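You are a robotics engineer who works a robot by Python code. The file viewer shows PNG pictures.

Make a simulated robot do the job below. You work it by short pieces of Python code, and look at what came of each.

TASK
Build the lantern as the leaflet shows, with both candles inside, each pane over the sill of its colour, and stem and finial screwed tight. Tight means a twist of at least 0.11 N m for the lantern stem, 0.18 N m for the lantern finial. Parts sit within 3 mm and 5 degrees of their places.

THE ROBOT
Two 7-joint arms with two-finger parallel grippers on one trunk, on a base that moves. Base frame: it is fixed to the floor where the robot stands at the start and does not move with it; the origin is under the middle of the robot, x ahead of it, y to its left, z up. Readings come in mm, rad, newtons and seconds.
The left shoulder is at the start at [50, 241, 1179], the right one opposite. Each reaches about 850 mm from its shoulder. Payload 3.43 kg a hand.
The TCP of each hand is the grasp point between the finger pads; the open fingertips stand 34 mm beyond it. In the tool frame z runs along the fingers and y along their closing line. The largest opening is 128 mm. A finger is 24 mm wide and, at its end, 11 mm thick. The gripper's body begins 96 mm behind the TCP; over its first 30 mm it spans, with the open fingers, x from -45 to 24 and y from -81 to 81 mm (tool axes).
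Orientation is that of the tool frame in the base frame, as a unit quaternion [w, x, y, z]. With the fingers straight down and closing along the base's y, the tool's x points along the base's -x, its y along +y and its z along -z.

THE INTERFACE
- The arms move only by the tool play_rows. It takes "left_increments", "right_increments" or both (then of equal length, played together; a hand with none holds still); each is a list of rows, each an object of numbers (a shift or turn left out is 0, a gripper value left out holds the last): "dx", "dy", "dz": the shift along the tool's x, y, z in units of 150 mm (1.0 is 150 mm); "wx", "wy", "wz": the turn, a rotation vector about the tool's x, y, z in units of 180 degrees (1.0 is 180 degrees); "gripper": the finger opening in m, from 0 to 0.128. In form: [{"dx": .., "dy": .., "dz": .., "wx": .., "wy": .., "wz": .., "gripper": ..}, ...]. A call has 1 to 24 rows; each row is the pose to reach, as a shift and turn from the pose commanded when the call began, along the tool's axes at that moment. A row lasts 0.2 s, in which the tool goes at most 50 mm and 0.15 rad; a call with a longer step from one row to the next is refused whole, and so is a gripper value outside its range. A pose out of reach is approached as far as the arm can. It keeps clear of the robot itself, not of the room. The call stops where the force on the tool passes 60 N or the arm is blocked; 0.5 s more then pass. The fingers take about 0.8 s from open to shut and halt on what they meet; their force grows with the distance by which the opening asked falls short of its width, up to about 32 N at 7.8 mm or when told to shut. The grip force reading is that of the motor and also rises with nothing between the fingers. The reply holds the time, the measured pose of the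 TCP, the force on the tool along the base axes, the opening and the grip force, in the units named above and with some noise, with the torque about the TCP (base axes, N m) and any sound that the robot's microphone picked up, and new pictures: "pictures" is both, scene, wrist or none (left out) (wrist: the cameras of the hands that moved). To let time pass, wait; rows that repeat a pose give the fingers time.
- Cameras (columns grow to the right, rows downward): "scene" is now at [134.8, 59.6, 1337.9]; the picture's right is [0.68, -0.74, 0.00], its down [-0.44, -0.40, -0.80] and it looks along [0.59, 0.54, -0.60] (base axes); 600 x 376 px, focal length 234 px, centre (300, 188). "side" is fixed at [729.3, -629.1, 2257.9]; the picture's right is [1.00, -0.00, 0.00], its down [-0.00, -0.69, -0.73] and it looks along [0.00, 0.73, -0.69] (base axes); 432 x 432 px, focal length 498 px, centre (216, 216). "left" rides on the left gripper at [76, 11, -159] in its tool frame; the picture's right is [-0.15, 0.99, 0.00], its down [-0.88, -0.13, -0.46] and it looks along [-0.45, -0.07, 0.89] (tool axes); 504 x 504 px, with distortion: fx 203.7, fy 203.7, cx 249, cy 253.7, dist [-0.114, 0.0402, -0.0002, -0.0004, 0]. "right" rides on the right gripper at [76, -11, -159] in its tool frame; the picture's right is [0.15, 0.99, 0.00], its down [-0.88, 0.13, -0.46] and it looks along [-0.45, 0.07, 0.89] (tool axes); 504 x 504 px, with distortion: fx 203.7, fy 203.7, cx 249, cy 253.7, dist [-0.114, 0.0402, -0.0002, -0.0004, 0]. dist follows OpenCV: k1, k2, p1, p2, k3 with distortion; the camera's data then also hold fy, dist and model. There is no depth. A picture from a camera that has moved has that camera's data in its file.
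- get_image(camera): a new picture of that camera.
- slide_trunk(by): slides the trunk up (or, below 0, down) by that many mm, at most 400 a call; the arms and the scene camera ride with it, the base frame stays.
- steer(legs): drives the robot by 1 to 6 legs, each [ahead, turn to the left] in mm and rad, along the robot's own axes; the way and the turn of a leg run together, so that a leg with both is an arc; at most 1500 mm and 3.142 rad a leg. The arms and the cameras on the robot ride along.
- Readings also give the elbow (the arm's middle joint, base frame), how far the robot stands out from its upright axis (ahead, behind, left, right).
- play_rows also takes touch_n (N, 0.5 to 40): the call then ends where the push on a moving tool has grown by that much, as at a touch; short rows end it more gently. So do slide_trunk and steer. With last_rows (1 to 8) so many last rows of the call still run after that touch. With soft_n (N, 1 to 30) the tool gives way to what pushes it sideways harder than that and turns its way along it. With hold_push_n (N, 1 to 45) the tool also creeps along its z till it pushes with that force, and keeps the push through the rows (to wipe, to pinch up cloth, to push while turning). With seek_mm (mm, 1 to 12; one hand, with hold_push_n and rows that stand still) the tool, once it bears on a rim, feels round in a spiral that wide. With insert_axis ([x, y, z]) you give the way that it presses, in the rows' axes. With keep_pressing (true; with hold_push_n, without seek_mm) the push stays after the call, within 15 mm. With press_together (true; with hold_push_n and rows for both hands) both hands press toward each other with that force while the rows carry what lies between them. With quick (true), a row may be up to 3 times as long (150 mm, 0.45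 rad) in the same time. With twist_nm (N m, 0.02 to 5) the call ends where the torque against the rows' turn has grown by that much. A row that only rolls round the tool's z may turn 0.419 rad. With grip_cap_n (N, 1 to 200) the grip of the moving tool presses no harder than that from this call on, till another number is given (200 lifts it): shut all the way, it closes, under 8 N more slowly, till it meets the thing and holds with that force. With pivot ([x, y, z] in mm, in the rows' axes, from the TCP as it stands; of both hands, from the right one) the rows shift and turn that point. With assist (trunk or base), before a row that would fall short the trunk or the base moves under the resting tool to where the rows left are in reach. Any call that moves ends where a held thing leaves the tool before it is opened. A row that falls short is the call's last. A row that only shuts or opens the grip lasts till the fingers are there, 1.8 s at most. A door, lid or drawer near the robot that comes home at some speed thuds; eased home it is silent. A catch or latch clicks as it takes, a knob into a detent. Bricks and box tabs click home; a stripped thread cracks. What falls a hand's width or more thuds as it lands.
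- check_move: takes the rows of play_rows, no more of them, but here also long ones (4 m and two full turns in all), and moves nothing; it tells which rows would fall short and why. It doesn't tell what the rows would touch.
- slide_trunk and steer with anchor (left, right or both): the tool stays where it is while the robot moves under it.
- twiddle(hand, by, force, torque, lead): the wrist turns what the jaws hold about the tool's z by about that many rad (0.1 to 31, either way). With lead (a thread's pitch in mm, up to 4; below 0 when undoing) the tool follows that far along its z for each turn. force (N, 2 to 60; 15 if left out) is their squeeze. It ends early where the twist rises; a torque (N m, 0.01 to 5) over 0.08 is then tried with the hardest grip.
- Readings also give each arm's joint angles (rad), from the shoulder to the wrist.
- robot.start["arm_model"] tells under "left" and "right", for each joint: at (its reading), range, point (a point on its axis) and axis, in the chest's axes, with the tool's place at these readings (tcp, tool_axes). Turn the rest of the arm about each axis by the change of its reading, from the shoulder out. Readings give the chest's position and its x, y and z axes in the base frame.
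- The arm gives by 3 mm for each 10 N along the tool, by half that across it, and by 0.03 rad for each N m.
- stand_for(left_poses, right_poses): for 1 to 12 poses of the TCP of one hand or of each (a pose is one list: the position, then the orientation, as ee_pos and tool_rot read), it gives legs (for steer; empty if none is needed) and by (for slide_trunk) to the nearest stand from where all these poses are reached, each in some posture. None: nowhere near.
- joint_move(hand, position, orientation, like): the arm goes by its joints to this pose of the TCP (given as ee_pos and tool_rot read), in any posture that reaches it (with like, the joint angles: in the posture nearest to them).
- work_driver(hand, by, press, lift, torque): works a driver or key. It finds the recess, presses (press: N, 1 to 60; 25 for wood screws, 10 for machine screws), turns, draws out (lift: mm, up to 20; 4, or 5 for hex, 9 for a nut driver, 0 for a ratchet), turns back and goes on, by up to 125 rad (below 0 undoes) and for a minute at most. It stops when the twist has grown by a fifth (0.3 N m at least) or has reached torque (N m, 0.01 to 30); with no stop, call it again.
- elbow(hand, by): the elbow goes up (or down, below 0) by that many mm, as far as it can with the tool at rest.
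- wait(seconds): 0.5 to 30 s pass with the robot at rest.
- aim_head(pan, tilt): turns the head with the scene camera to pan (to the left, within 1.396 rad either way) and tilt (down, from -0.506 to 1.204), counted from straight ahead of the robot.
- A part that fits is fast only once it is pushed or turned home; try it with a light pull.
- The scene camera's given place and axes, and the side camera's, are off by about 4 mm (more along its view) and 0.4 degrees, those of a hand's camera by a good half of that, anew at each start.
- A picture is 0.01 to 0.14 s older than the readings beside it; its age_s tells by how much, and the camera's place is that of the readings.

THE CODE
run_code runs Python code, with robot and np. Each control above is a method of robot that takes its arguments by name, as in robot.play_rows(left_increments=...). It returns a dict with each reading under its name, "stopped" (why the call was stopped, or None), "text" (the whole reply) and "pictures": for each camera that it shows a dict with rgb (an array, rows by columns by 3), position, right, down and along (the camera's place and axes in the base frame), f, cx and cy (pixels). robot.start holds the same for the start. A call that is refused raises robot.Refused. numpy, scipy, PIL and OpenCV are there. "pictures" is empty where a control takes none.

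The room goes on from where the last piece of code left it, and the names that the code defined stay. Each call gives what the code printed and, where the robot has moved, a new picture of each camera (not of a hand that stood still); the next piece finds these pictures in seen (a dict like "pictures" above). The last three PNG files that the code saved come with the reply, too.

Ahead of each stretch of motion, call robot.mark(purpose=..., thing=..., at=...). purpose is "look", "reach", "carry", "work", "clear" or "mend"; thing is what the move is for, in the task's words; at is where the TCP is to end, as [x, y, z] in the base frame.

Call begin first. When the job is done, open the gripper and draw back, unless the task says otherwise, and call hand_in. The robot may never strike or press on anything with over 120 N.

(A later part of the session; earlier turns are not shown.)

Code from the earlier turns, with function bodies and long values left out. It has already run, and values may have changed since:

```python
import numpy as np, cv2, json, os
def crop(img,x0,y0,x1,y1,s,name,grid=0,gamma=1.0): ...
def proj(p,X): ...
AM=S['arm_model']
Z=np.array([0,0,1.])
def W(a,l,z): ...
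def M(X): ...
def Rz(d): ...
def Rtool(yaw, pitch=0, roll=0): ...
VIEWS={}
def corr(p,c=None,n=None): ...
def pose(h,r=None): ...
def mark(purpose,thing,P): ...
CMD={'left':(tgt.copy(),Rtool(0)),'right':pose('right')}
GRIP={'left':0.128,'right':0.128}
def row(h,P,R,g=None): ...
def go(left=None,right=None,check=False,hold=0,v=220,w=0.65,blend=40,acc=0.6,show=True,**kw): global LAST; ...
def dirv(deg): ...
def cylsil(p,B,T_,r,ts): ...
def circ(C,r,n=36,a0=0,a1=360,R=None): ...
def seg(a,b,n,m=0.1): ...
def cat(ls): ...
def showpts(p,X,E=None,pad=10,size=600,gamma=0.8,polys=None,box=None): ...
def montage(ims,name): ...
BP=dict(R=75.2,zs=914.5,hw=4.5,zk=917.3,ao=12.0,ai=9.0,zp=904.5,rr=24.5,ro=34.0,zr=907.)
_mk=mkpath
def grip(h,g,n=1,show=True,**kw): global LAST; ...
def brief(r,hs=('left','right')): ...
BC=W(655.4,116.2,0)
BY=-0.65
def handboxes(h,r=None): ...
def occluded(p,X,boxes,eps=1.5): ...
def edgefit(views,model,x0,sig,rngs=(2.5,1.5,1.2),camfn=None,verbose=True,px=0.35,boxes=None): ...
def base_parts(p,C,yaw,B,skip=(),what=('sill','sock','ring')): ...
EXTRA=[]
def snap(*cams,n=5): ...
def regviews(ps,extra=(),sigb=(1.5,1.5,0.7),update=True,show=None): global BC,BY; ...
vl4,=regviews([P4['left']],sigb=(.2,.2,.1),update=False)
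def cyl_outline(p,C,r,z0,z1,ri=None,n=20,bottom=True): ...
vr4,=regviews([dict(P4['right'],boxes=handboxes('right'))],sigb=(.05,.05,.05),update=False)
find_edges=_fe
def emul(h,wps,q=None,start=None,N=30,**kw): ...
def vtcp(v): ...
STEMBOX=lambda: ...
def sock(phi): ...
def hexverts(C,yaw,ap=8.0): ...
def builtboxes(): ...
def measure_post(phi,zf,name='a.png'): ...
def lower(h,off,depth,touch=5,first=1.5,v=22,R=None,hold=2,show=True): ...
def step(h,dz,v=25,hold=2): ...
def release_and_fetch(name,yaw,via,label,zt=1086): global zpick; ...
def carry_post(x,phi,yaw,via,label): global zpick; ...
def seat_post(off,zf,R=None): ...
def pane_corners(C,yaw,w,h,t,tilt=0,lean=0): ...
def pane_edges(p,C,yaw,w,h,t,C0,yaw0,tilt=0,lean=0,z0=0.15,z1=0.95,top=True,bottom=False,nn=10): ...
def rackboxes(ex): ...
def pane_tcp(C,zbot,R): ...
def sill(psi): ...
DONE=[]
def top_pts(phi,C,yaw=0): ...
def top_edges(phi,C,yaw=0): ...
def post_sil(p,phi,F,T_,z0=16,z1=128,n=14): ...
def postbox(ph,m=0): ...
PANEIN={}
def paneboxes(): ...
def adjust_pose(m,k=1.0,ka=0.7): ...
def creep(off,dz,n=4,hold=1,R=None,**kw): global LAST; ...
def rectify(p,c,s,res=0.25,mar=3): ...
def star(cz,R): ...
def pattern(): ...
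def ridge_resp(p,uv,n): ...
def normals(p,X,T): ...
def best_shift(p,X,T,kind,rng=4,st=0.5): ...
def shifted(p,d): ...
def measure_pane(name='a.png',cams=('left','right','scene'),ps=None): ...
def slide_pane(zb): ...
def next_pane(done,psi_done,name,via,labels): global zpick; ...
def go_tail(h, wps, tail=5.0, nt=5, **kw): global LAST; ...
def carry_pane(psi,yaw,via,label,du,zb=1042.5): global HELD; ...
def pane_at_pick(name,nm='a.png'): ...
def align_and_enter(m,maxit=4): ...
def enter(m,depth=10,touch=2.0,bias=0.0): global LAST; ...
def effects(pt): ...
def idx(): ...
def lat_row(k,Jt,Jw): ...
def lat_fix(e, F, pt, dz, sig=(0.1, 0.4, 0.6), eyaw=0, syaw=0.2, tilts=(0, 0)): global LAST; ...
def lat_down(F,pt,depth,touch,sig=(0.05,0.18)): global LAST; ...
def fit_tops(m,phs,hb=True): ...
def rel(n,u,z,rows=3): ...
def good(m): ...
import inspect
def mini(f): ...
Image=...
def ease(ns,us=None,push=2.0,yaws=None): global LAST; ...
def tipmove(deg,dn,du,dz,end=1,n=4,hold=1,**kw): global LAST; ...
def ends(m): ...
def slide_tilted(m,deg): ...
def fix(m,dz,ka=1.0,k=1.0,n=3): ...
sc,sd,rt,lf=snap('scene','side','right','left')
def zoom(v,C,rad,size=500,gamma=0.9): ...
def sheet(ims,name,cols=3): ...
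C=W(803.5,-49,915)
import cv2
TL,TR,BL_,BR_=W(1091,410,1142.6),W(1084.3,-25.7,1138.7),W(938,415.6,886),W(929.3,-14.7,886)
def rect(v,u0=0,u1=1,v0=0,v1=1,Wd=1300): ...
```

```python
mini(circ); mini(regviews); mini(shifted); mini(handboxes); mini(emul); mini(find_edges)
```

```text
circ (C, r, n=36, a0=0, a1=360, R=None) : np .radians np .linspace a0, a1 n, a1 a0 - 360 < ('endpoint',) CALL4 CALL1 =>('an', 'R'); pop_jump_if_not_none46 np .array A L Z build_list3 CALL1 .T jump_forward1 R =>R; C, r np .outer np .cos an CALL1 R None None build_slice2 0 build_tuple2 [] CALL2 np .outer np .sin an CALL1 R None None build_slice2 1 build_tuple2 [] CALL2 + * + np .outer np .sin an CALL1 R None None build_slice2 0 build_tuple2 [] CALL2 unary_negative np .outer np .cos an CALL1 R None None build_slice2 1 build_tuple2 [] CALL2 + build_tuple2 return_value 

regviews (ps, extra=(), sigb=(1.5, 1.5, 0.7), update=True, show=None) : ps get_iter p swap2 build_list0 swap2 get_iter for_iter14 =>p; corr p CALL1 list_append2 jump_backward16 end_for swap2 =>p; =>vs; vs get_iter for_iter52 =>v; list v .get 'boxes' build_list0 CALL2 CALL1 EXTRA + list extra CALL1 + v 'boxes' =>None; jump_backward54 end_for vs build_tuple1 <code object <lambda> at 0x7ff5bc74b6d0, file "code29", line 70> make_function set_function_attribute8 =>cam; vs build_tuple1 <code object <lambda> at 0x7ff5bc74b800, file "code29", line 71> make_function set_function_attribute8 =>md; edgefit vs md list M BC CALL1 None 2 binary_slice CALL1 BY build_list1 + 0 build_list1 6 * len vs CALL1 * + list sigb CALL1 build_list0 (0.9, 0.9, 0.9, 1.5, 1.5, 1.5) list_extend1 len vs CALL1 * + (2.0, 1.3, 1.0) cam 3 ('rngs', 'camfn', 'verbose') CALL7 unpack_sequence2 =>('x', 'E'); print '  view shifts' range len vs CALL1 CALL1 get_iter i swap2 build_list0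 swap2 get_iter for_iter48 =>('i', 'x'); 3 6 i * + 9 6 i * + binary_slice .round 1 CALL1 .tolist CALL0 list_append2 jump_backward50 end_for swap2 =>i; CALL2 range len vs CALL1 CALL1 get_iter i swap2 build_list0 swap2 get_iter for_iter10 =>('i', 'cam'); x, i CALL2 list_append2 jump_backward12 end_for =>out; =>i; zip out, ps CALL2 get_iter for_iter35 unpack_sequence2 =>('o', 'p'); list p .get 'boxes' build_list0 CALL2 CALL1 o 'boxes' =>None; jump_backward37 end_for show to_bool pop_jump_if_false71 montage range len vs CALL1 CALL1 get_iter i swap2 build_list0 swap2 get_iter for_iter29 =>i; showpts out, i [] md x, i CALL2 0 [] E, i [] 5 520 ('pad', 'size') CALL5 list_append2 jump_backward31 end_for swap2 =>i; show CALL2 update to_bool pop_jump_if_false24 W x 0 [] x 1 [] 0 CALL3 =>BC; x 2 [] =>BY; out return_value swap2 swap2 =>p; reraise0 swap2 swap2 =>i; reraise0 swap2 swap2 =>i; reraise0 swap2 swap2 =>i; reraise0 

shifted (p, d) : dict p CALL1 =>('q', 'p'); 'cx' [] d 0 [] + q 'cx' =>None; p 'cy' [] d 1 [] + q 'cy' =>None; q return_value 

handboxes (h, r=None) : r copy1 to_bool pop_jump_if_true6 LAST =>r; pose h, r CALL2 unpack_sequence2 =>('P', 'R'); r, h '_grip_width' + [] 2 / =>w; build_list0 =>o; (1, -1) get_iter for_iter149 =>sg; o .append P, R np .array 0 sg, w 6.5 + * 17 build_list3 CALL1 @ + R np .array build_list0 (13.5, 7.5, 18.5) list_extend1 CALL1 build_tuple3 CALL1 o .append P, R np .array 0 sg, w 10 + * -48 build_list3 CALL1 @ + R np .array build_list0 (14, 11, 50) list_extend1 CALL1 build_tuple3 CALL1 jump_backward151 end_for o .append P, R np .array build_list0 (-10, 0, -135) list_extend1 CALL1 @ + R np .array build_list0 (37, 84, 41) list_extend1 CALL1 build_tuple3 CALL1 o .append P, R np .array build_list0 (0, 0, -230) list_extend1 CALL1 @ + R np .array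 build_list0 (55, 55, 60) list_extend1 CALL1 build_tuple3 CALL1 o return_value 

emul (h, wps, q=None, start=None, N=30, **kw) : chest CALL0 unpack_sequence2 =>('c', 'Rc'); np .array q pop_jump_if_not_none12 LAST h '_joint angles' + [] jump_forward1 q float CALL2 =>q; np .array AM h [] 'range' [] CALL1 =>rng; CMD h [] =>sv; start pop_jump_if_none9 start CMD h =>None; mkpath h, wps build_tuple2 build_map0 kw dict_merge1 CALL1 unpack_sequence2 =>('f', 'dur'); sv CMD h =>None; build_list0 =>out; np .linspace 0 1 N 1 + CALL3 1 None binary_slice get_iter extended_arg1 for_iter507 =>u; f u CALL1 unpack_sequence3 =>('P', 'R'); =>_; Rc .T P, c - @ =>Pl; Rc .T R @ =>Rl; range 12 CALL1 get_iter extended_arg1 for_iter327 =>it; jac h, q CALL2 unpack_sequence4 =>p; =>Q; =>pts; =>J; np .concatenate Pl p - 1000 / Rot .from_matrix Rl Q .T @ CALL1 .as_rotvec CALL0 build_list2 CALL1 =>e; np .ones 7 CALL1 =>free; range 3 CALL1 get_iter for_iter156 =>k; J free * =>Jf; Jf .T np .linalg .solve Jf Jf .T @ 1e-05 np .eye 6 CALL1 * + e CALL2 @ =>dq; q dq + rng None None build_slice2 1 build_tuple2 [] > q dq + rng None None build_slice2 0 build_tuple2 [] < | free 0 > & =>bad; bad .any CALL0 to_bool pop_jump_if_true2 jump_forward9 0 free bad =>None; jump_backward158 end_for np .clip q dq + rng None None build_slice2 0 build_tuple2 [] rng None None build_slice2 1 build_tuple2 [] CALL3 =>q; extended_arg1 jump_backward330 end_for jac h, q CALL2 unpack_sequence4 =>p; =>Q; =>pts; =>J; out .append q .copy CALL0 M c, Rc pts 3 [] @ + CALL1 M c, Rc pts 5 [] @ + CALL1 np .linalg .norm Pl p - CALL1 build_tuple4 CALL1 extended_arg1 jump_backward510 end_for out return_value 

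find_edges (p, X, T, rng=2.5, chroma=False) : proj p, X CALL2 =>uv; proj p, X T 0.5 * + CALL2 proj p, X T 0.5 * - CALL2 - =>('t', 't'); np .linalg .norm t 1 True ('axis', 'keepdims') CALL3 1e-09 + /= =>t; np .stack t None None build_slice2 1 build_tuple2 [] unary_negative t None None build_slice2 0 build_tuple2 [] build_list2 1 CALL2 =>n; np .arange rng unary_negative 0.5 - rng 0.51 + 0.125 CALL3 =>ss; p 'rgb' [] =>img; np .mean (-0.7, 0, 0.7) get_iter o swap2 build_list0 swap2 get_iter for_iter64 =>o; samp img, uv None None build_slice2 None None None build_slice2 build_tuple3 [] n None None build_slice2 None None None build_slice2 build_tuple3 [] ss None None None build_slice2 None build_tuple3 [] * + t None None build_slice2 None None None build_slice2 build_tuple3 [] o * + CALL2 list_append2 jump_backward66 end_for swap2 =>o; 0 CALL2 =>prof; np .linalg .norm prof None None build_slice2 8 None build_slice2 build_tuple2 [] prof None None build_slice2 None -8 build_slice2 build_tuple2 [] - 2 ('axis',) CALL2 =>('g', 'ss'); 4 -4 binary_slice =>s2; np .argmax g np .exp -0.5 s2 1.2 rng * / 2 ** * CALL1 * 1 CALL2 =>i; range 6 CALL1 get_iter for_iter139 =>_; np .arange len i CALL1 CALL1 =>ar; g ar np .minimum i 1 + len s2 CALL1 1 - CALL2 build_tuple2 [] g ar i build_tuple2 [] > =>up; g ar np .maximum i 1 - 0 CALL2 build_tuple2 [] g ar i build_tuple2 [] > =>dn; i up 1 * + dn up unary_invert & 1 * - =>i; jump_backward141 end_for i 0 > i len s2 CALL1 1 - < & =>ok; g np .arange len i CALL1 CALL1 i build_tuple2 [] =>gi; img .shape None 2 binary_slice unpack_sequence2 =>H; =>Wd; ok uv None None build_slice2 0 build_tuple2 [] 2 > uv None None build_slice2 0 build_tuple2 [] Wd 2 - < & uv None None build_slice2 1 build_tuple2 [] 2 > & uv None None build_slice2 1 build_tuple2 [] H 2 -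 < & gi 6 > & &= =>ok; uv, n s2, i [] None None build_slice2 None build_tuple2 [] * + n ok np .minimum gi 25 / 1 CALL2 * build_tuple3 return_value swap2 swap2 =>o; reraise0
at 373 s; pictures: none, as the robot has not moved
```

```python
import types
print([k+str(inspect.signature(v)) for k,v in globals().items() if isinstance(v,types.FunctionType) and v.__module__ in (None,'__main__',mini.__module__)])
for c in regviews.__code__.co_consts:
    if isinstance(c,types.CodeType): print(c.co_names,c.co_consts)
print(BP, len(EXTRA), M(BC),BY)
mini(base_parts); mini(paneboxes); mini(STEMBOX); mini(builtboxes); mini(cylsil); mini(seg)
```

```text
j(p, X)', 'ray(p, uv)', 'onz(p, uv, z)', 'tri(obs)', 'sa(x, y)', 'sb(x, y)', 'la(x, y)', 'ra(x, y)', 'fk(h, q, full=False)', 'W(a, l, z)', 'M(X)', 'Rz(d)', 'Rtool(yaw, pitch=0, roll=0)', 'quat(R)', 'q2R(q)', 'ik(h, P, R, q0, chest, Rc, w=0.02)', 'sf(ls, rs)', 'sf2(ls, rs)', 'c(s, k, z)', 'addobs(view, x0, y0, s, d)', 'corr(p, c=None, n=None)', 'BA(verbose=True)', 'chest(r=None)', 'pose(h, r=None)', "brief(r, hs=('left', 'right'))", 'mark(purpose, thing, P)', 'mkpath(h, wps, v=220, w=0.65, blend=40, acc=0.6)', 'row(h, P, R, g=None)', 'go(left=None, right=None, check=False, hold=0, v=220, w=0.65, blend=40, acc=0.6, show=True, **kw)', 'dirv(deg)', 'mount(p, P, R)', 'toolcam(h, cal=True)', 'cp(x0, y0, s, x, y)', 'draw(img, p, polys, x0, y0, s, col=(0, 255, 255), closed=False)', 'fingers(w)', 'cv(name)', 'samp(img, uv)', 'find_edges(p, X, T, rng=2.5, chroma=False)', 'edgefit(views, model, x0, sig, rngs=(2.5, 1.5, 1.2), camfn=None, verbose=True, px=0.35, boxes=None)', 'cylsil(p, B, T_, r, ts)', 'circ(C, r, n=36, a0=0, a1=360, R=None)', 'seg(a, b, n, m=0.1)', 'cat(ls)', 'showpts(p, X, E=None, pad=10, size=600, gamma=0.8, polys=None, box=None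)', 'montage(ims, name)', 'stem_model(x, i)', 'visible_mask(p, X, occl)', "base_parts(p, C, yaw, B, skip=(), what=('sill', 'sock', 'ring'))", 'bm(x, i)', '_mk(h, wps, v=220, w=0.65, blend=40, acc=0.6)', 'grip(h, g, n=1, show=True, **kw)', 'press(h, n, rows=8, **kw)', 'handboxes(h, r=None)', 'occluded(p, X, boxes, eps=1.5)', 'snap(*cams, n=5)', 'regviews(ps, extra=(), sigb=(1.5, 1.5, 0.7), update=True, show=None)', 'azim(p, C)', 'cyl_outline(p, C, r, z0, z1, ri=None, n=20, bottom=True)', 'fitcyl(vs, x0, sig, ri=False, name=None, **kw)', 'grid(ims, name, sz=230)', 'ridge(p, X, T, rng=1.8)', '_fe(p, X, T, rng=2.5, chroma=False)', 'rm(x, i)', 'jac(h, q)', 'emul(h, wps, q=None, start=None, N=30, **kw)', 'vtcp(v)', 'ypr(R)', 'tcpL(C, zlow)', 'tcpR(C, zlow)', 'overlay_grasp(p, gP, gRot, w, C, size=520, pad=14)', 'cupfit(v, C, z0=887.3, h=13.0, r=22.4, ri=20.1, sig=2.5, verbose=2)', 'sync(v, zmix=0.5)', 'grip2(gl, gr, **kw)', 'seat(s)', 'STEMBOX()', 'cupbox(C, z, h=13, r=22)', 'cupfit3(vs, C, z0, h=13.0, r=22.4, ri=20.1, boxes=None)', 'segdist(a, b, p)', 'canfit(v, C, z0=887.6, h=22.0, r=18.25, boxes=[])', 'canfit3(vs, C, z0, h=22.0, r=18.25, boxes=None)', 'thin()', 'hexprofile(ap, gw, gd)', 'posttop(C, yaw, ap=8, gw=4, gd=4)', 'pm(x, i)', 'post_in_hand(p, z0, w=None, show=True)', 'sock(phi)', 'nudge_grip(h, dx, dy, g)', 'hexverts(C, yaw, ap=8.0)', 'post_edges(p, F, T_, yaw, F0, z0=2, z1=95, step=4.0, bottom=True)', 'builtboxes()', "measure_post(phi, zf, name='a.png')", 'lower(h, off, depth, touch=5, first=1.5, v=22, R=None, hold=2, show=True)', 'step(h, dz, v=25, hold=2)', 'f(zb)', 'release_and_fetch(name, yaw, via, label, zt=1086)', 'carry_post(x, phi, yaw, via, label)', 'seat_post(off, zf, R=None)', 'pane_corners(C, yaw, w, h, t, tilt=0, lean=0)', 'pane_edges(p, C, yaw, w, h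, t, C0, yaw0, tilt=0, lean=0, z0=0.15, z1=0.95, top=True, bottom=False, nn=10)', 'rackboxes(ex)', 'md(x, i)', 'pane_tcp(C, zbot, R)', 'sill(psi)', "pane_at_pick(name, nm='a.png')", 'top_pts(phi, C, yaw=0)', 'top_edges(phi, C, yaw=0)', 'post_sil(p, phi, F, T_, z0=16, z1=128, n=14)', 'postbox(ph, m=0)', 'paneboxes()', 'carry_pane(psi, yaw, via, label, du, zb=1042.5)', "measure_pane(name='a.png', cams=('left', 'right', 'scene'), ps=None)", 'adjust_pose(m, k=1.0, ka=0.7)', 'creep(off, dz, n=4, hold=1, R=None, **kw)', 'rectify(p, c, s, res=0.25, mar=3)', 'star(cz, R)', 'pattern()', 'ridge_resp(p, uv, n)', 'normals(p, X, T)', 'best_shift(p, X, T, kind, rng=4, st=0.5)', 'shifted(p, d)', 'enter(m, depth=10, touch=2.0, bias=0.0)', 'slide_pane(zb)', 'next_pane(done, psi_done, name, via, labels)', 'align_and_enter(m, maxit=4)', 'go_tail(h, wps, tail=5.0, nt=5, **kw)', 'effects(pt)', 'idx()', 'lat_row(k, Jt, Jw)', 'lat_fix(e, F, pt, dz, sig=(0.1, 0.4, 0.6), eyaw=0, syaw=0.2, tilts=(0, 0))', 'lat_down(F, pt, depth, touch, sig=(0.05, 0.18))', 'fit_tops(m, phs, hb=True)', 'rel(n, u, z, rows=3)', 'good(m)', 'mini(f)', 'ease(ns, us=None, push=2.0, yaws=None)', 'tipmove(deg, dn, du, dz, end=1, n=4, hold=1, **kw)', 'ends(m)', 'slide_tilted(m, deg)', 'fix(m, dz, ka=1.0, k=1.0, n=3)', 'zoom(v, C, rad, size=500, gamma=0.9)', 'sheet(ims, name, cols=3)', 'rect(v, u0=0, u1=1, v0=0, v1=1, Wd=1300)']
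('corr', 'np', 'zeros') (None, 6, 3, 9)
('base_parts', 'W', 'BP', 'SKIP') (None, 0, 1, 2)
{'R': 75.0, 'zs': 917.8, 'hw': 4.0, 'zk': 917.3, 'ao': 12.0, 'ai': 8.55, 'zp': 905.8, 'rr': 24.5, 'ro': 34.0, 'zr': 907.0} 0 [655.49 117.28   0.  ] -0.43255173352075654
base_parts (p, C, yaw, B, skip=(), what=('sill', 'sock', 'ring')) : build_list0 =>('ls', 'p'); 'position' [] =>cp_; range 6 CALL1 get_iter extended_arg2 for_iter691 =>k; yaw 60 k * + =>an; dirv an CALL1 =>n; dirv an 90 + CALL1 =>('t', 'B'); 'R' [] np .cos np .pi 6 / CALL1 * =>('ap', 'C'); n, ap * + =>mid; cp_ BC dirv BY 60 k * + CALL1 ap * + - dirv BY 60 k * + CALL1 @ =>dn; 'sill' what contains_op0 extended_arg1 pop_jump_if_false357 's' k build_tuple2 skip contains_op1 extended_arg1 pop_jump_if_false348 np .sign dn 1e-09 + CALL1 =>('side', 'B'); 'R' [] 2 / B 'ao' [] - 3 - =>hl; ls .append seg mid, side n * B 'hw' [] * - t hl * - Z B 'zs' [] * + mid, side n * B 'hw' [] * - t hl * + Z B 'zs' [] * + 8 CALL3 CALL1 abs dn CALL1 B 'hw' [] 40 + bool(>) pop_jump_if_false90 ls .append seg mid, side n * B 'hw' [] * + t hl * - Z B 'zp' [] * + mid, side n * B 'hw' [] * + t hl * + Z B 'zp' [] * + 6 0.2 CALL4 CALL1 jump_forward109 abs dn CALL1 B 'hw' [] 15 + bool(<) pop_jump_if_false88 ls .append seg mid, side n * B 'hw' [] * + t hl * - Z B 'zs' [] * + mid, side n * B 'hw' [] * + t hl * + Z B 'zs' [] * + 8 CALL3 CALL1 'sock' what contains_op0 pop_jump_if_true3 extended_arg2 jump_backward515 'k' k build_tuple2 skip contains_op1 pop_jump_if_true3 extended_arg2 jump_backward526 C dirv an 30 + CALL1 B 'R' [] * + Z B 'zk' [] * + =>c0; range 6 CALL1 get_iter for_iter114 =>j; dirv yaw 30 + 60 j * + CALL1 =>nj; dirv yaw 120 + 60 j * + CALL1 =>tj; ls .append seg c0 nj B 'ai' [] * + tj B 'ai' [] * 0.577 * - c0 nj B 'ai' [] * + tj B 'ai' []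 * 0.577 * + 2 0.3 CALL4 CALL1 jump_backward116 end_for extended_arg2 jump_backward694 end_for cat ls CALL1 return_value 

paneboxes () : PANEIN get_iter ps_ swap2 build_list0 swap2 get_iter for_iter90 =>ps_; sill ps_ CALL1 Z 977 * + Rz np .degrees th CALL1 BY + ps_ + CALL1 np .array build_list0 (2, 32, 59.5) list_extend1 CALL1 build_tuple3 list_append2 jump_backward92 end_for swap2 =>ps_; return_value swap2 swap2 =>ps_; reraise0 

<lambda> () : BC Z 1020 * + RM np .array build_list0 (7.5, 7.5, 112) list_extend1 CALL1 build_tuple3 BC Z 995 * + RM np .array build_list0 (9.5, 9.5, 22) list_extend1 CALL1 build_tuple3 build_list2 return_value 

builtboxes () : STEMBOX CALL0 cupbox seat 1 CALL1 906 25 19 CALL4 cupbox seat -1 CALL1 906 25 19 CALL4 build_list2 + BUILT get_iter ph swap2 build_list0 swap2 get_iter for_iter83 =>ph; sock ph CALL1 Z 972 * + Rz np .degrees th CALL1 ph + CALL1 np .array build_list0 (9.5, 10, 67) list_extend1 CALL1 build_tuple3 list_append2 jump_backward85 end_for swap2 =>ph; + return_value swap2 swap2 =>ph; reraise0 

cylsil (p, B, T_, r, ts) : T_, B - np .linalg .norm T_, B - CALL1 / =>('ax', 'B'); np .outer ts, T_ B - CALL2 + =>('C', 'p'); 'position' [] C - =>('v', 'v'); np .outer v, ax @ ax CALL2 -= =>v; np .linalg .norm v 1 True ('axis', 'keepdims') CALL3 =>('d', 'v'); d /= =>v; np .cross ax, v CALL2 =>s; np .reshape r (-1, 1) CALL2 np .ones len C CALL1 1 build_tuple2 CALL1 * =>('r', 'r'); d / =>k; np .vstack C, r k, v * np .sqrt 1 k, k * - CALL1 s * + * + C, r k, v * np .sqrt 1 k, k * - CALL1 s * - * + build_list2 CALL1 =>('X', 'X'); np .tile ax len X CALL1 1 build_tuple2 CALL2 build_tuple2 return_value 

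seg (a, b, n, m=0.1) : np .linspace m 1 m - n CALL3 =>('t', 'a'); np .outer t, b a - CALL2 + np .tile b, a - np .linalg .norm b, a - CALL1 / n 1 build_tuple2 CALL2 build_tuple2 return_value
at 373 s; pictures: none, as the robot has not moved
```

```python
mini(corr); mini(cyl_outline); mini(occluded); mini(post_sil)
def roof_model(p,C,yaw,S,Rr=None,C0=None,parts=('rim','knob','hole','skirt')):
    """C: centre of the knob's top; S: shape dict; Rr: tilt rotation"""
    Rr=np.eye(3) if Rr is None else Rr
    C0=C if C0 is None else C0
    ls=[]
    cam=p['position']
    for k in range(6):
        a,b=dirv(yaw+30+60*k)*S['R'],dirv(yaw+90+60*k)*S['R']
        if 'rim' in parts: ls.append(seg(a-Z*S['hr'],b-Z*S['hr'],10,0.08))
        nrm=dirv(round(yaw/60)*60+60+60*k)
        d=cam-(C0+nrm*78-Z*40)
        if 'skirt' in parts and d@nrm/np.linalg.norm(d)>0.3: ls.append(seg(a-Z*S['hb'],b-Z*S['hb'],10,0.08))
    az=np.degrees(np.arctan2(M(cam-C0)[1],M(cam-C0)[0]))
    if 'knob' in parts: ls.append(circ(np.zeros(3),S['rk'],28))
    if 'hole' in parts: ls.append(circ(np.zeros(3),S['rh'],12))
    if 'kb' in parts: ls.append(circ(-Z*S['hk'],S['rk'],8,az-50,az+50))
    X,T=cat(ls)
    return C+X@Rr.T,T@Rr.T
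pv=[rt,VIEWS['right4'],VIEWS['right10'],VIEWS['right8'],VIEWS['left4'],sc]
vs=[corr(p) for p in pv]
for v,p in zip(vs,pv):
    if 'boxes' not in v: print('no boxes')
C0=W(803.5,-49,932.7)
def Sx(x): return dict(R=x[4],hr=x[5],hb=x[2]-887.4,rk=x[6],rh=x[7],hk=x[8])
md=lambda x,i: roof_model(vs[i],W(*x[:3]),x[3],Sx(x),C0=C0,parts=('rim','knob','hole','skirt','kb'))
cam=lambda x,i: corr(vs[i],np.zeros(6),x[9+6*i:15+6*i])
x0=[803.5,-49,932.7,-0.7,90,34.7,21,5.3,13]+[0]*36
x,E=edgefit(vs,md,x0,[3,3,3,2,3,3,2,1,4]+[1,1,1,1.5,1.5,1.5]*6,(3,2,1.2,1.0),cam,9)
print(x[9:].reshape(-1,6).round(1))
ims=[np.array(showpts(cam(x,i),md(x,i)[0],E[i],5,500)) for i in range(6)]
montage([Image.fromarray(i) for i in ims[:3]],'a.png');montage([Image.fromarray(i) for i in ims[3:]],'b.png')
```

```text
corr (p, c=None, n=None) : c pop_jump_if_not_none12 CAL p 'cam' [] [] jump_forward1 c =>c; np .array c None 6 binary_slice float CALL2 n pop_jump_if_not_none2 0 jump_forward1 n + =>d; camR p CALL1 =>R; dict p CALL1 =>('q', 'p'); 'position' [] d None 3 binary_slice R @ + q 'position' =>None; Rot .from_rotvec d 3 6 binary_slice 1000 / CALL1 .as_matrix CALL0 .T R @ =>R2; R2 unpack_sequence3 q 'right' =>None; q 'down' =>None; q 'along' =>None; len c CALL1 6 bool(>) pop_jump_if_false56 p 'f' [] 1 c 6 [] 1000 / + * q 'f' =>None; p .get 'fy' p 'f' [] CALL2 1 c 6 [] 1000 / + * q 'fy' =>None; q return_value 

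cyl_outline (p, C, r, z0, z1, ri=None, n=20, bottom=True) : azim p, C CALL2 =>('az', 'C'); build_list0 (1, 1, 0) list_extend1 * =>C; np .linalg .norm p 'position' [] C - None 2 binary_slice CALL1 =>hd; build_list0 =>ls; hd, r 15 + bool(<) pop_jump_if_false42 ls .append circ C Z z1 * + r 2 n * CALL3 CALL1 jump_forward97 ls .append circ C Z z1 * + r, n az 95 + az 265 + CALL5 CALL1 bottom to_bool pop_jump_if_false45 ls .append circ C Z z0 * + r, n az 75 - az 75 + CALL5 CALL1 ri to_bool pop_jump_if_false37 ls .append circ C Z z1 * + ri, n CALL3 CALL1 cat ls CALL1 return_value 

occluded (p, X, boxes, eps=1.5) : np .zeros len X CALL1 bool CALL2 =>('oc', 'p'); 'position' [] =>C; boxes get_iter for_iter252 unpack_sequence3 =>('c0', 'R'); =>hx; C, c0 - R @ =>o; np .all np .abs o CALL1 hx < CALL1 to_bool pop_jump_if_false2 jump_backward63 X, C - R @ =>d; np .linalg .norm d 1 ('axis',) CALL2 =>ln; np .errstate 'ignore' 'ignore' ('divide', 'invalid') CALL2 before_with hx unary_negative o - d / =>('t1', 'hx'); o - d / =>t2; None None None CALL2 np .nanmax np .minimum t1 t2 CALL2 1 CALL2 =>tn; np .nanmin np .maximum t1, t2 CALL2 1 CALL2 =>tf; oc, tn tf < tn 0 > & tn 1 eps, ln / - < & |= =>oc; jump_backward254 end_for oc return_value push_exc_info with_except_start to_bool pop_jump_if_true1 reraise2 pop_except jump_backward_no_interrupt127 copy3 pop_except reraise1 

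post_sil (p, phi, F, T_, z0=16, z1=128, n=14) : azim p sock phi CALL1 CALL2 =>az; np .array range 6 CALL1 get_iter j swap2 build_list0 swap2 get_iter for_iter15 =>j; BY 60 j * + list_append2 jump_backward17 end_for swap2 =>j; CALL1 =>ang; np .sin np .radians ang, az - CALL1 CALL1 =>lat; hexverts F BY CALL2 =>('V', 'T_'); F - np .linalg .norm T_, F - CALL1 / =>ax; cat lat .argmax CALL0 lat .argmin CALL0 build_tuple2 get_iter j swap2 build_list0 swap2 get_iter for_iter31 =>j; seg V, j [] ax, z0 * + V, j [] ax, z1 * + n 0.0 CALL4 list_append2 jump_backward33 end_for swap2 =>j; CALL1 return_value swap2 swap2 =>j; reraise0 swap2 swap2 =>j; reraise0 

fit [803.76 -50.08 931.78  -0.57  90.55  32.88  22.02   5.23  13.74] +- [0.56 0.48 0.33 0.18 0.21 0.18 0.09 0.12 0.3 ] n/med [(72, 0.11), (103, 0.14), (96, 0.12), (82, 0.13), (127, 0.14), (102, 0.13)]
[[-0.3  0.8  0.3 -0.5 -0.3  0.3]
 [-1.5 -0.1 -0.2  0.5 -0.3 -0.2]
 [ 0.1  0.   1.   0.  -0.5  0.2]
 [-0.1  1.3  1.1 -0.5 -0.4  0.4]
 [ 1.   0.9  0.6 -1.1  0.9 -0.3]
 [-0.2 -0.2 -0.   0.2 -0.2 -0.1]]
Traceback (most recent call last):
  File "code127", line 33, in <module>
    montage([Image.fromarray(i) for i in ims[:3]],'a.png');montage([Image.fromarray(i) for i in ims[3:]],'b.png')
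    ~~~~~~~^^^^^^^^^^^^^^^^^^^^^^^^^^^^^^^^^^^^^^^^^^^^^^^
  File "code25", line 56, in montage
    H=max(i.shape[0] for i in ims); Image.fromarray(np.hstack([np.pad(i,((0,H-i.shape[0]),(0,4),(0,0))) for i in ims])).save(name)
  File "code25", line 56, in <genexpr>
    H=max(i.shape[0] for i in ims); Image.fromarray(np.hstack([np.pad(i,((0,H-i.shape[0]),(0,4),(0,0))) for i in ims])).save(name)
          ^^^^^^^
AttributeError: 'Image' object has no attribute 'shape'. Did you mean: 'save'?
at 373 s; pictures: none, as the robot has not moved
```

```python
montage(ims[:3],'a.png')
RS=Sx(x); RC=W(*x[:3]); RY=x[3]; print(RS)
# reach tests
for yaw,pitch in [(-40,-15),(-40,-10),(-40,-5),(-30,-15),(-30,-10),(-50,-15)]:
    Rg=Rtool(yaw,pitch)
    tip=RC-Z*10
    g=tip-Rg@np.array([0,0,34.])
    pl=g+(BC-RC)*[1,1,0]
    P=CMD['left'][0]
    lw=[(P*[1,1,0]+Z*1094,None),(W(750,150,1092),Rg),(g+Z*60,Rg),(g,Rg),(g+Z*255,Rg),(pl+Z*255,Rg),(pl+Z*140,Rg)]
    o=emul('left',lw,N=60,blend=1)
    print(yaw,pitch,'err',round(max(a[3] for a in o),1),'j4min',round(min(a[0][3] for a in o),2),'j6',round(min(a[0][5] for a in o),2),'elbow',round(min(a[1][2] for a in o)),o[-1][0].round(2))
for pitch,r_,z_ in [(55,160,1077),(45,160,1090),(50,170,1090)]:
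    Rr=Rtool(-120.45,pitch)
    P=BC+dirv(BY+240)*r_+Z*z_
    o=emul('right',[(P,Rr)],N=10)
    print(pitch,o[-1])
    Ph=BC+dirv(BY+240)*80+Z*906-Rr@np.array([0,0,34.])
    o=emul('right',[(P,Rr),(Ph,Rr)],N=20)
    print('  hold',o[-1])
print(AM['left']['range'],AM['right']['range'])
```

```text
{'R': np.float64(90.55044925246803), 'hr': np.float64(32.87719263332856), 'hb': np.float64(44.384051192502056), 'rk': np.float64(22.022064683583046), 'rh': np.float64(5.233956209146488), 'hk': np.float64(13.742388587771064)}
-40 -15 err 0.0 j4min 0.76 j6 -1.69 elbow 1225 [ 1.83  0.74 -1.55  2.09  1.62 -1.49  0.97]
-40 -10 err 0.0 j4min 0.42 j6 -1.74 elbow 1224 [ 1.83  0.69 -1.55  2.    1.69 -1.55  0.92]
-40 -5 err 15.9 j4min 0.21 j6 -1.73 elbow 1221 [ 2.52  0.36 -2.42  1.9   2.33 -0.99  0.56]
-30 -15 err 0.0 j4min 0.75 j6 -1.71 elbow 1227 [ 1.84  0.7  -1.56  2.09  1.6  -1.53  1.17]
-30 -10 err 0.0 j4min 0.41 j6 -1.76 elbow 1225 [ 1.84  0.67 -1.56  2.    1.68 -1.56  1.11]
-50 -15 err 0.0 j4min 0.73 j6 -1.66 elbow 1220 [ 1.81  0.77 -1.54  2.08  1.64 -1.47  0.76]
55 (array([ 1.35,  1.03, -1.4 ,  2.25, -1.5 ,  0.68, -0.21]), array([ 276.88, -411.75, 1198.4 ]), array([ 476.5, -187.4, 1212.3]), np.float64(1.6829516315407049e-13))
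  hold (array([ 1.07,  0.79, -1.59,  2.01, -1.91,  0.44, -0.17]), array([ 321.58, -373.94, 1123.24]), array([ 502.91, -142.43, 1060.81]), np.float64(2.0216938744852314e-13))
45 (array([ 1.51,  0.94, -1.42,  2.22, -1.49,  0.89, -0.07]), array([ 308.65, -402.28, 1224.59]), array([ 489.9 , -164.62, 1256.82]), np.float64(1.5967462057804647e-13))
  hold (array([ 1.21,  0.71, -1.63,  2.02, -1.95,  0.65,  0.01]), array([ 354.14, -363.45, 1145.81]), array([ 518.24, -116.37, 1096.86]), np.float64(1.1150088728921912e-13))
50 (array([ 1.44,  1.02, -1.39,  2.25, -1.46,  0.8 , -0.16]), array([ 281.97, -411.59, 1213.54]), array([ 477.78, -185.22, 1241.64]), np.float64(1.911874967259125e-13))
  hold (array([ 1.14,  0.76, -1.6 ,  2.02, -1.95,  0.55, -0.06]), array([ 336.77, -369.68, 1133.29]), array([ 510.18, -130.08, 1079.49]), np.float64(8.038873388460929e-14))
[[-1.15192, 2.96706], [-0.40143, 2.56563], [-2.56563, 2.56563], [0.03491, 2.51327], [-2.86234, 2.86234], [-2.00713, 2.00713], [-3.00197, 3.00197]] [[-1.15192, 2.96706], [-0.40143, 2.56563], [-2.56563, 2.56563], [0.03491, 2.51327], [-2.86234, 2.86234], [-2.00713, 2.00713], [-3.00197, 3.00197]]
at 373 s; pictures: a.png
```

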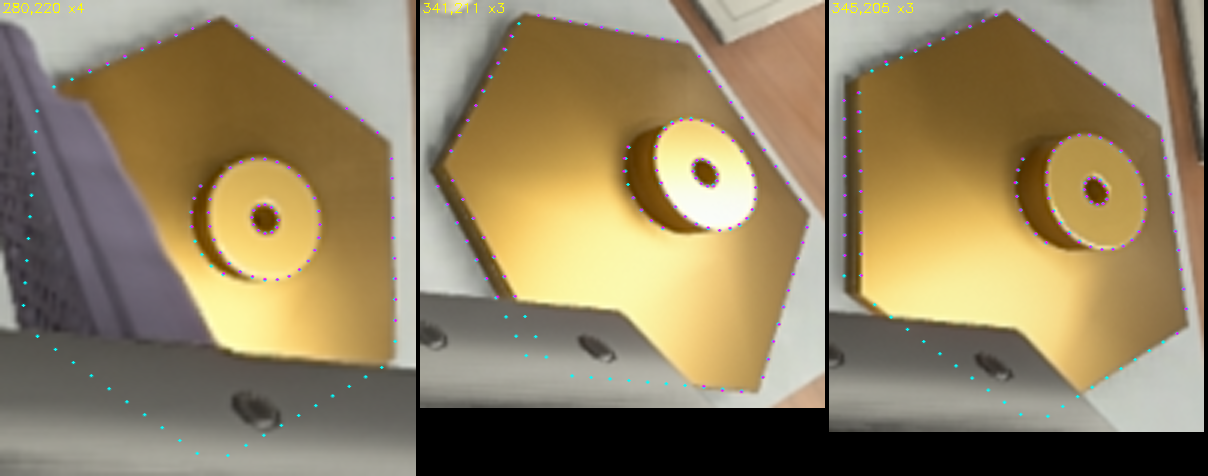

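```python
DONE.append('blue1'); PANEIN[60]=1
P=pose('left')[0]; CMD['left']=(P,CMD['left'][1])
Rg=Rtool(-45,-13)
tip=RC*[1,1,0]+Z*922.5+dirv(-45)*1.2
g=tip-Rg@np.array([0,0,34.])
lw=[(P*[1,1,0]+Z*1094,None,0.022),(W(755,150,1094),Rtool(-36,-14),0.04),(g+Z*75,Rg,0.066),(g,Rg,0.066)]
RW=Rtool(-120.45,55); PW_=BC+dirv(BY+240)*160+Z*1100
rw=[(PW_,RW,0.02)]
o=emul('left',lw,N=20); print(max(a[3] for a in o),min(a[1][2] for a in o),o[-1][0])
mini(go); mini(_mk)
```

```text
4.148011930546552e-13 1221.2153989108624 [ 1.54  0.08 -1.7   0.96  1.53 -1.24  0.41]
go (left=None, right=None, check=False, hold=0, v=220, w=0.65, blend=40, acc=0.6, show=True, **kw) : 'left' left build_tuple2 'right' right build_tuple2 build_tuple2 get_iter h wp swap3 build_map0 swap2 get_iter for_iter28 unpack_sequence2 =>('h', 'wp'); wp to_bool pop_jump_if_true2 jump_backward14 h mkpath h, wp v, w blend, acc CALL6 map_add2 jump_backward30 end_for =>paths; =>h; =>wp; max 1 int np .ceil max <code object <genexpr> at 0x7ff5bbf1b130, file "code19", line 49> make_function paths .values CALL0 get_iter CALL0 CALL1 0.2 / CALL1 CALL1 CALL2 =>N; paths get_iter h i swap3 build_map0 swap2 get_iter for_iter48 =>('h', 'h'); range N CALL1 get_iter i swap2 build_list0 swap2 get_iter for_iter22 =>('i', 'paths'); h [] 0 [] i 1 + N / CALL1 list_append2 jump_backward24 end_for swap2 =>i; map_add2 jump_backward50 end_for =>seq; =>h; =>i; seq get_iter for_iter26 =>h; seq h copy2 copy2 [] seq h [] -1 [] build_list1 hold * += swap3 swap2 =>None; jump_backward28 end_for N, hold += =>N; check to_bool pop_jump_if_false170 max 1 int np .ceil N 24 / CALL1 CALL1 CALL2 =>k; list range N 1 - -1 k unary_negative CALL3 CALL1 None None -1 build_slice3 [] =>idx; robot .check_move () build_map0 seq get_iter h i swap3 build_map0 swap2 get_iter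 for_iter40 =>('h', 'h'); '_increments' + idx get_iter i swap2 build_list0 swap2 get_iter for_iter20 =>i; row h build_list1 seq, h [] i [] list_extend1 CALL6 CALL0 list_append2 jump_backward22 end_for swap2 =>i; map_add2 jump_backward42 end_for swap3 =>i; =>h; dict_merge1 CALL1 =>r; print 'check' N 'rows:' r 'text' [] CALL4 r return_value int np .ceil N 24 / CALL1 CALL1 =>nch; int np .ceil N nch / CALL1 CALL1 =>per; range 0 N per CALL3 get_iter extended_arg1 for_iter309 =>i0; seq get_iter h p R g swap5 build_map0 swap2 get_iter for_iter111 =>h; h '_increments' + seq h [] i0 i0 per + binary_slice get_iter p R g swap4 build_list0 swap2 get_iter for_iter77 unpack_sequence3 =>p; =>R; =>g; row h p R abs g GRIP h [] - CALL1 1e-06 bool(>) pop_jump_if_true29 any h build_tuple1 <code object <genexpr> at 0x7ff5bc74aaf0, file "code19", line 58> make_function set_function_attribute8 seq h [] get_iter CALL0 CALL1 to_bool pop_jump_if_false2 g jump_forward1 None CALL4 list_append2 jump_backward79 end_for swap4 =>g; =>R; =>p; map_add2 jump_backward113 end_for =>rows; =>R; =>p; =>h; =>g; robot .play_rows () build_map0 rows dict_merge1 kw dict_merge1 CALL1 =>LAST; seq get_iter for_iter128 =>h; seq h [] min i0 per + N CALL2 1 - [] unpack_sequence3 =>p; =>R; =>g; g GRIP h =>None; LAST 'stopped' [] to_bool pop_jump_if_true12 'hold_push_n' kw contains_op0 pop_jump_if_true6 'soft_n' kw contains_op0 pop_jump_if_false51 pose h CALL1 0 [] 'soft_n' kw contains_op1 pop_jump_if_false8 'twist_nm' kw contains_op1 pop_jump_if_false2 R jump_forward13 pose h CALL1 1 [] build_tuple2 CMD h =>None; jump_backward117 p R build_tuple2 CMD h =>None; jump_backward130 end_for LAST 'stopped' [] to_bool pop_jump_if_true3 extended_arg1 jump_backward310 jump_forward2 end_for show to_bool pop_jump_if_false25 brief LAST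 tuple seq CALL1 CALL2 LAST return_value swap2 swap3 =>wp; =>h; reraise0 swap2 swap2 =>i; reraise0 swap2 swap3 =>i; =>h; reraise0 swap2 swap2 =>i; reraise0 swap2 swap3 =>i; =>h; reraise0 swap2 swap4 =>g; =>R; =>p; reraise0 swap2 swap5 =>g; =>R; =>p; =>h; reraise0 

mkpath (h, wps, v=220, w=0.65, blend=40, acc=0.6) : CMD h [] 0 [] build_list1 =>Ps; CMD h [] 1 [] build_list1 =>Rs; GRIP h [] build_list1 =>Gs; wps get_iter for_iter139 =>wp; list wp CALL1 None build_list1 3 len wp CALL1 - * + =>wp; Ps .append np .array wp 0 [] float CALL2 CALL1 Rs .append wp 1 [] pop_jump_if_not_none5 Rs -1 [] jump_forward4 wp 1 [] CALL1 Gs .append wp 2 [] pop_jump_if_not_none5 Gs -1 [] jump_forward4 wp 2 [] CALL1 jump_backward141 end_for np .array Ps CALL1 =>Ps; len Ps CALL1 =>n; np .array range n 1 - CALL1 get_iter i swap2 build_list0 swap2 get_iter for_iter116 =>i; max np .linalg .norm Ps i 1 + [] Ps i [] - CALL1 v / Rot .from_matrix Rs, i [] .T Rs, i 1 + [] @ CALL1 .magnitude CALL0 w / 0.001 CALL3 list_append2 jump_backward118 end_for swap2 =>i; CALL1 =>seg; np .concatenate 0 build_list1 np .cumsum seg CALL1 build_list2 CALL1 =>T; Slerp T Rot .from_matrix np .array Rs CALL1 CALL1 CALL2 =>sl; Ps T build_tuple2 <code object lin at 0x7ff5bc6a2700, file "code19", line 21> make_function set_function_attribute8 =>lin; hasattr blend '__len__' CALL2 to_bool pop_jump_if_false2 blend jump_forward5 blend build_list1 n * =>bl; Ps T bl lin n seg build_tuple6 <code object pos at 0x559473c33dd0, file "code19", line 23> make_function set_function_attribute8 =>pos; min acc T -1 [] CALL2 =>a; T -1 [] a + =>dur; T a dur build_tuple3 <code object s at 0x7ff5bc6a2870, file "code19", line 33> make_function set_function_attribute8 =>s; Gs T dur pos s sl build_tuple6 <code object f at 0x7ff5bbfec540, file "code19",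 line 38> make_function set_function_attribute8 =>f; f dur build_tuple2 return_value swap2 swap2 =>i; reraise0
at 373 s; pictures: none, as the robot has not moved
```

```python
mark('clear','blue pane',P+Z*50)
grip('left',0.022,show=False)
mark('reach','roof',g)
go(left=lw,right=rw,v=190,blend=[14,40,22],hold=1)
sc,rt,lf=snap('scene','right','left')
v=corr(lf)
md=lambda x,i: roof_model(v,W(*x[:3]),x[3],RS,C0=RC,parts=('rim','knob','hole','skirt'))
x,E=edgefit([v],md,list(M(RC))+[RY],[3,3,2,1],(4,2.5,1.5,1.0))
Pv,Rv=vtcp(v); tipv=Pv+Rv@np.array([0,0,34.])
print('knob top minus tip centre (tool axes)',Rv.T@(W(*x[:3])-tipv),'mat',M(W(*x[:3])-tipv))
montage([showpts(v,md(x,0)[0],E[0],10,800)],'a.png')
```

```text
t 378.1 stopped: None
  left [797.77 -44.29 959.5 ] ypr [-45.12 -13.11  -0.27] w 65.8 gf 0.0 F [ 0.38 -1.06  0.1 ] T [0. 0. 0.] q [ 1.54  0.1  -1.68  0.98  1.51 -1.25  0.41]
  right [ 575.64  -20.77 1108.7 ] ypr [-120.43   54.69   -0.06] w 20.2 gf 0.0 F [-0.36 -0.05  0.9 ] T [-0.   -0.01  0.01] q [ 1.41  1.02 -1.35  2.25 -1.44  0.74 -0.18]
fit [804.18 -49.72 931.82  -0.54] +- [0.2  0.17 0.34 0.3 ] n/med [(86, 0.25)]
knob top minus tip centre (tool axes) [-1.45  0.09 -7.04] mat [-0.05  0.22  7.19]
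at 378 s; pictures: scene, right, left, side, a.png
```

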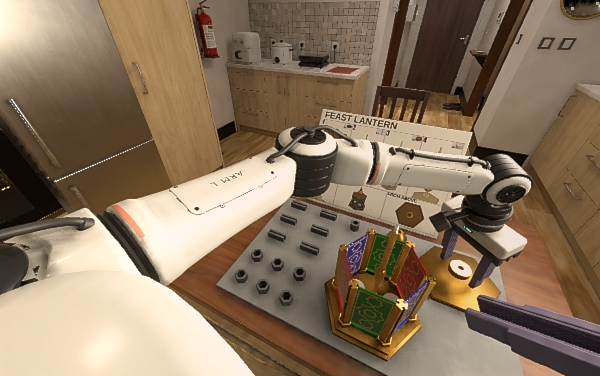

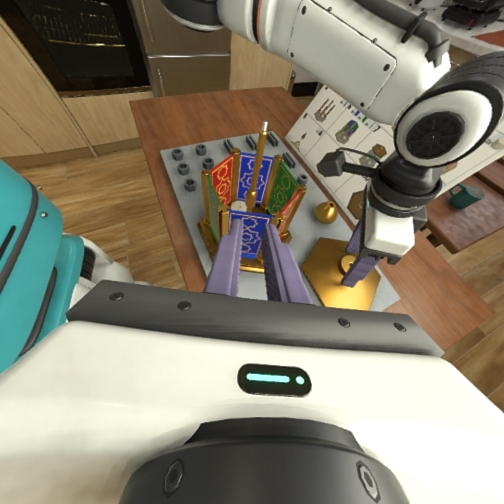

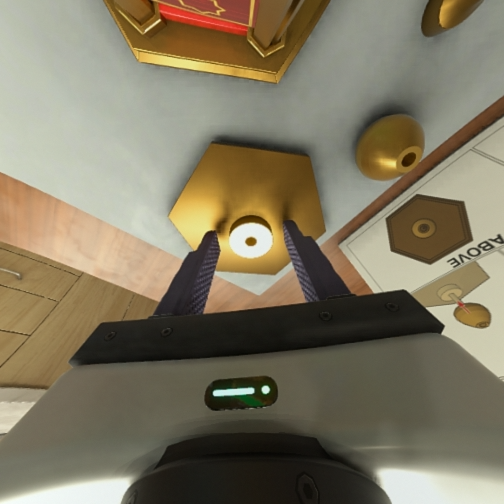

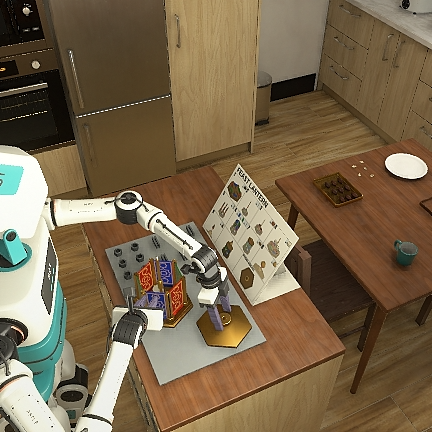

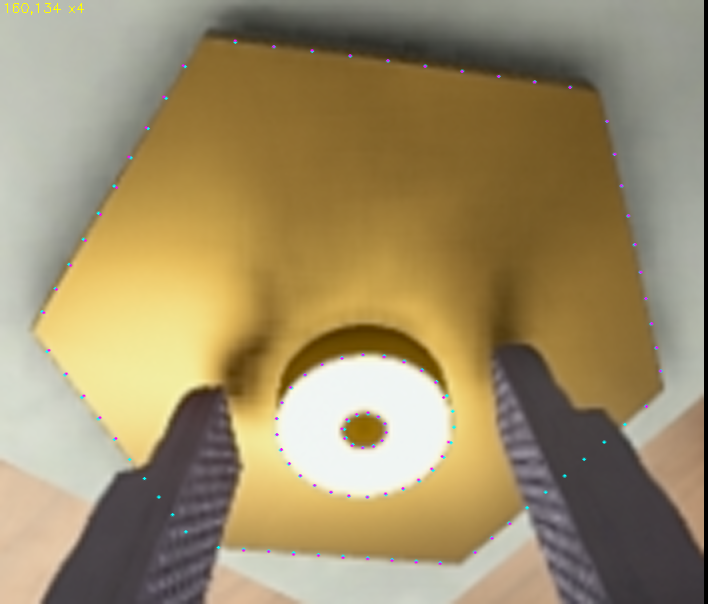

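```python
VIEWS['leftR']=lf; VIEWS['rightR']=rt; VIEWS['sceneR']=sc
P,R=CMD['left']; P1=P-Z*3.5+dirv(-45)*0.8
LAST=robot.play_rows(left_increments=[row('left',P1,R,0.056),row('left',P1,R,0.052),row('left',P1,R,0.0),row('left',P1,R,0.0)])
CMD['left']=(P1,R); GRIP['left']=0.0
brief(LAST,('left',))
lf,=snap('left')
v=corr(lf)
x,E=edgefit([v],md,list(M(RC))+[RY],[3,3,2,1],(3,2,1.5,1.0))
Pv,Rv=vtcp(v); tipv=Pv+Rv@np.array([0,0,34.])
print('knob top minus tip centre (tool axes)',Rv.T@(W(*x[:3])-tipv),'mat',M(W(*x[:3])-tipv))
montage([showpts(v,md(x,0)[0],E[0],10,800)],'a.png')
RIN=(Rv.T@(W(*x[:3])-Pv),Rv.T@Rz(x[3])); VIEWS['leftR2']=lf
```

```text
t 379.5 stopped: None
  left [800.37 -46.51 955.8 ] ypr [-45.08 -13.01  -0.4 ] w 42.6 gf 32.6 F [0.25 0.77 0.6 ] T [ 0.02 -0.01  0.  ] q [ 1.53  0.09 -1.68  0.96  1.51 -1.24  0.41]
   left_mean force: [-0.1, 0.18, -0.11] | right_mean force: [0.02, 0.03, -0.15]
fit [804.21 -50.09 931.66  -0.68] +- [0.2  0.17 0.35 0.3 ] n/med [(81, 0.25)]
knob top minus tip centre (tool axes) [ -0.03   0.08 -10.52] mat [-1.58  1.78 10.25]
at 380 s; pictures: scene, left, side, a.png
```

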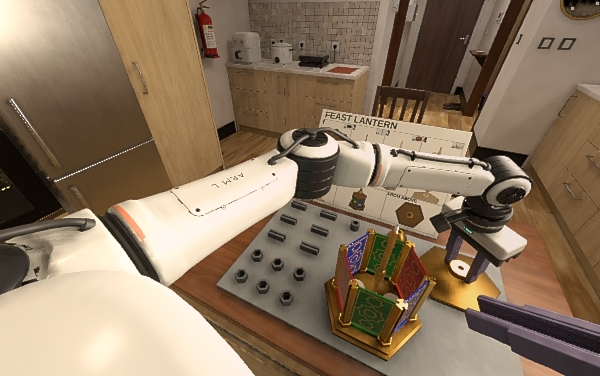

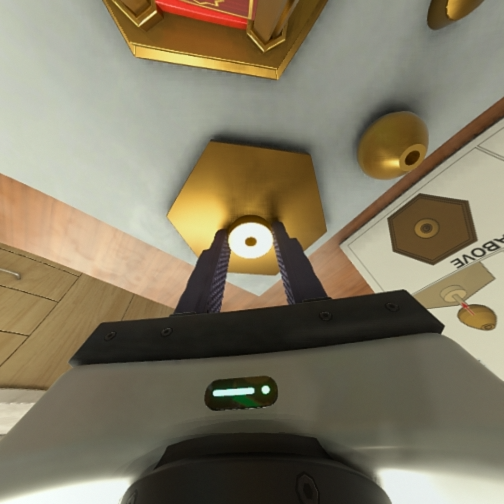

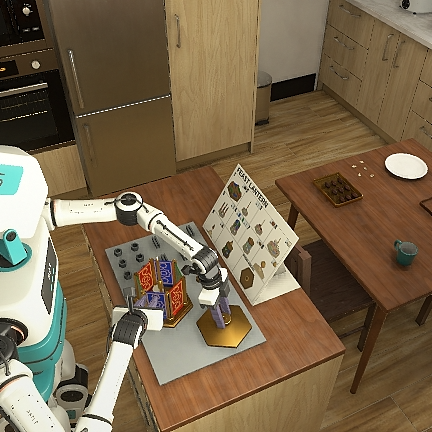

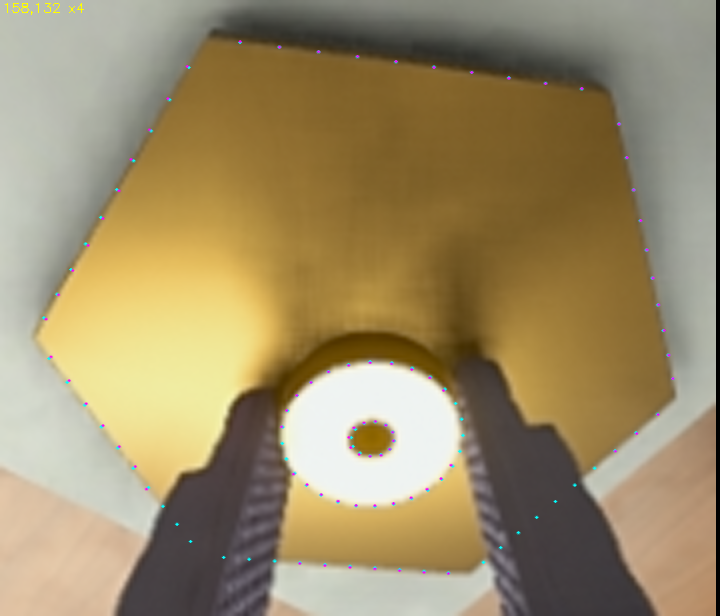

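```python
sc,rt,lf=snap('scene','right','left')
VIEWS['rightR2']=rt; VIEWS['sceneR2']=sc
vr_,vs_,vl_=corr(rt),corr(sc),corr(lf)
sheet([zoom(vr_,BC+Z*1120,25),zoom(vs_,BC+Z*1120,25),zoom(vl4,W(790,214,1000),1) if False else zoom(vr_,BC+Z*1037,95),
       zoom(vs_,BC+Z*960,130),zoom(vl_,BC+dirv(300)*80+Z*900,60),zoom(corr(VIEWS['right10']),BC+dirv(240)*80+Z*900,60)],'a.png')
```

```text
at 380 s; pictures: a.png
```

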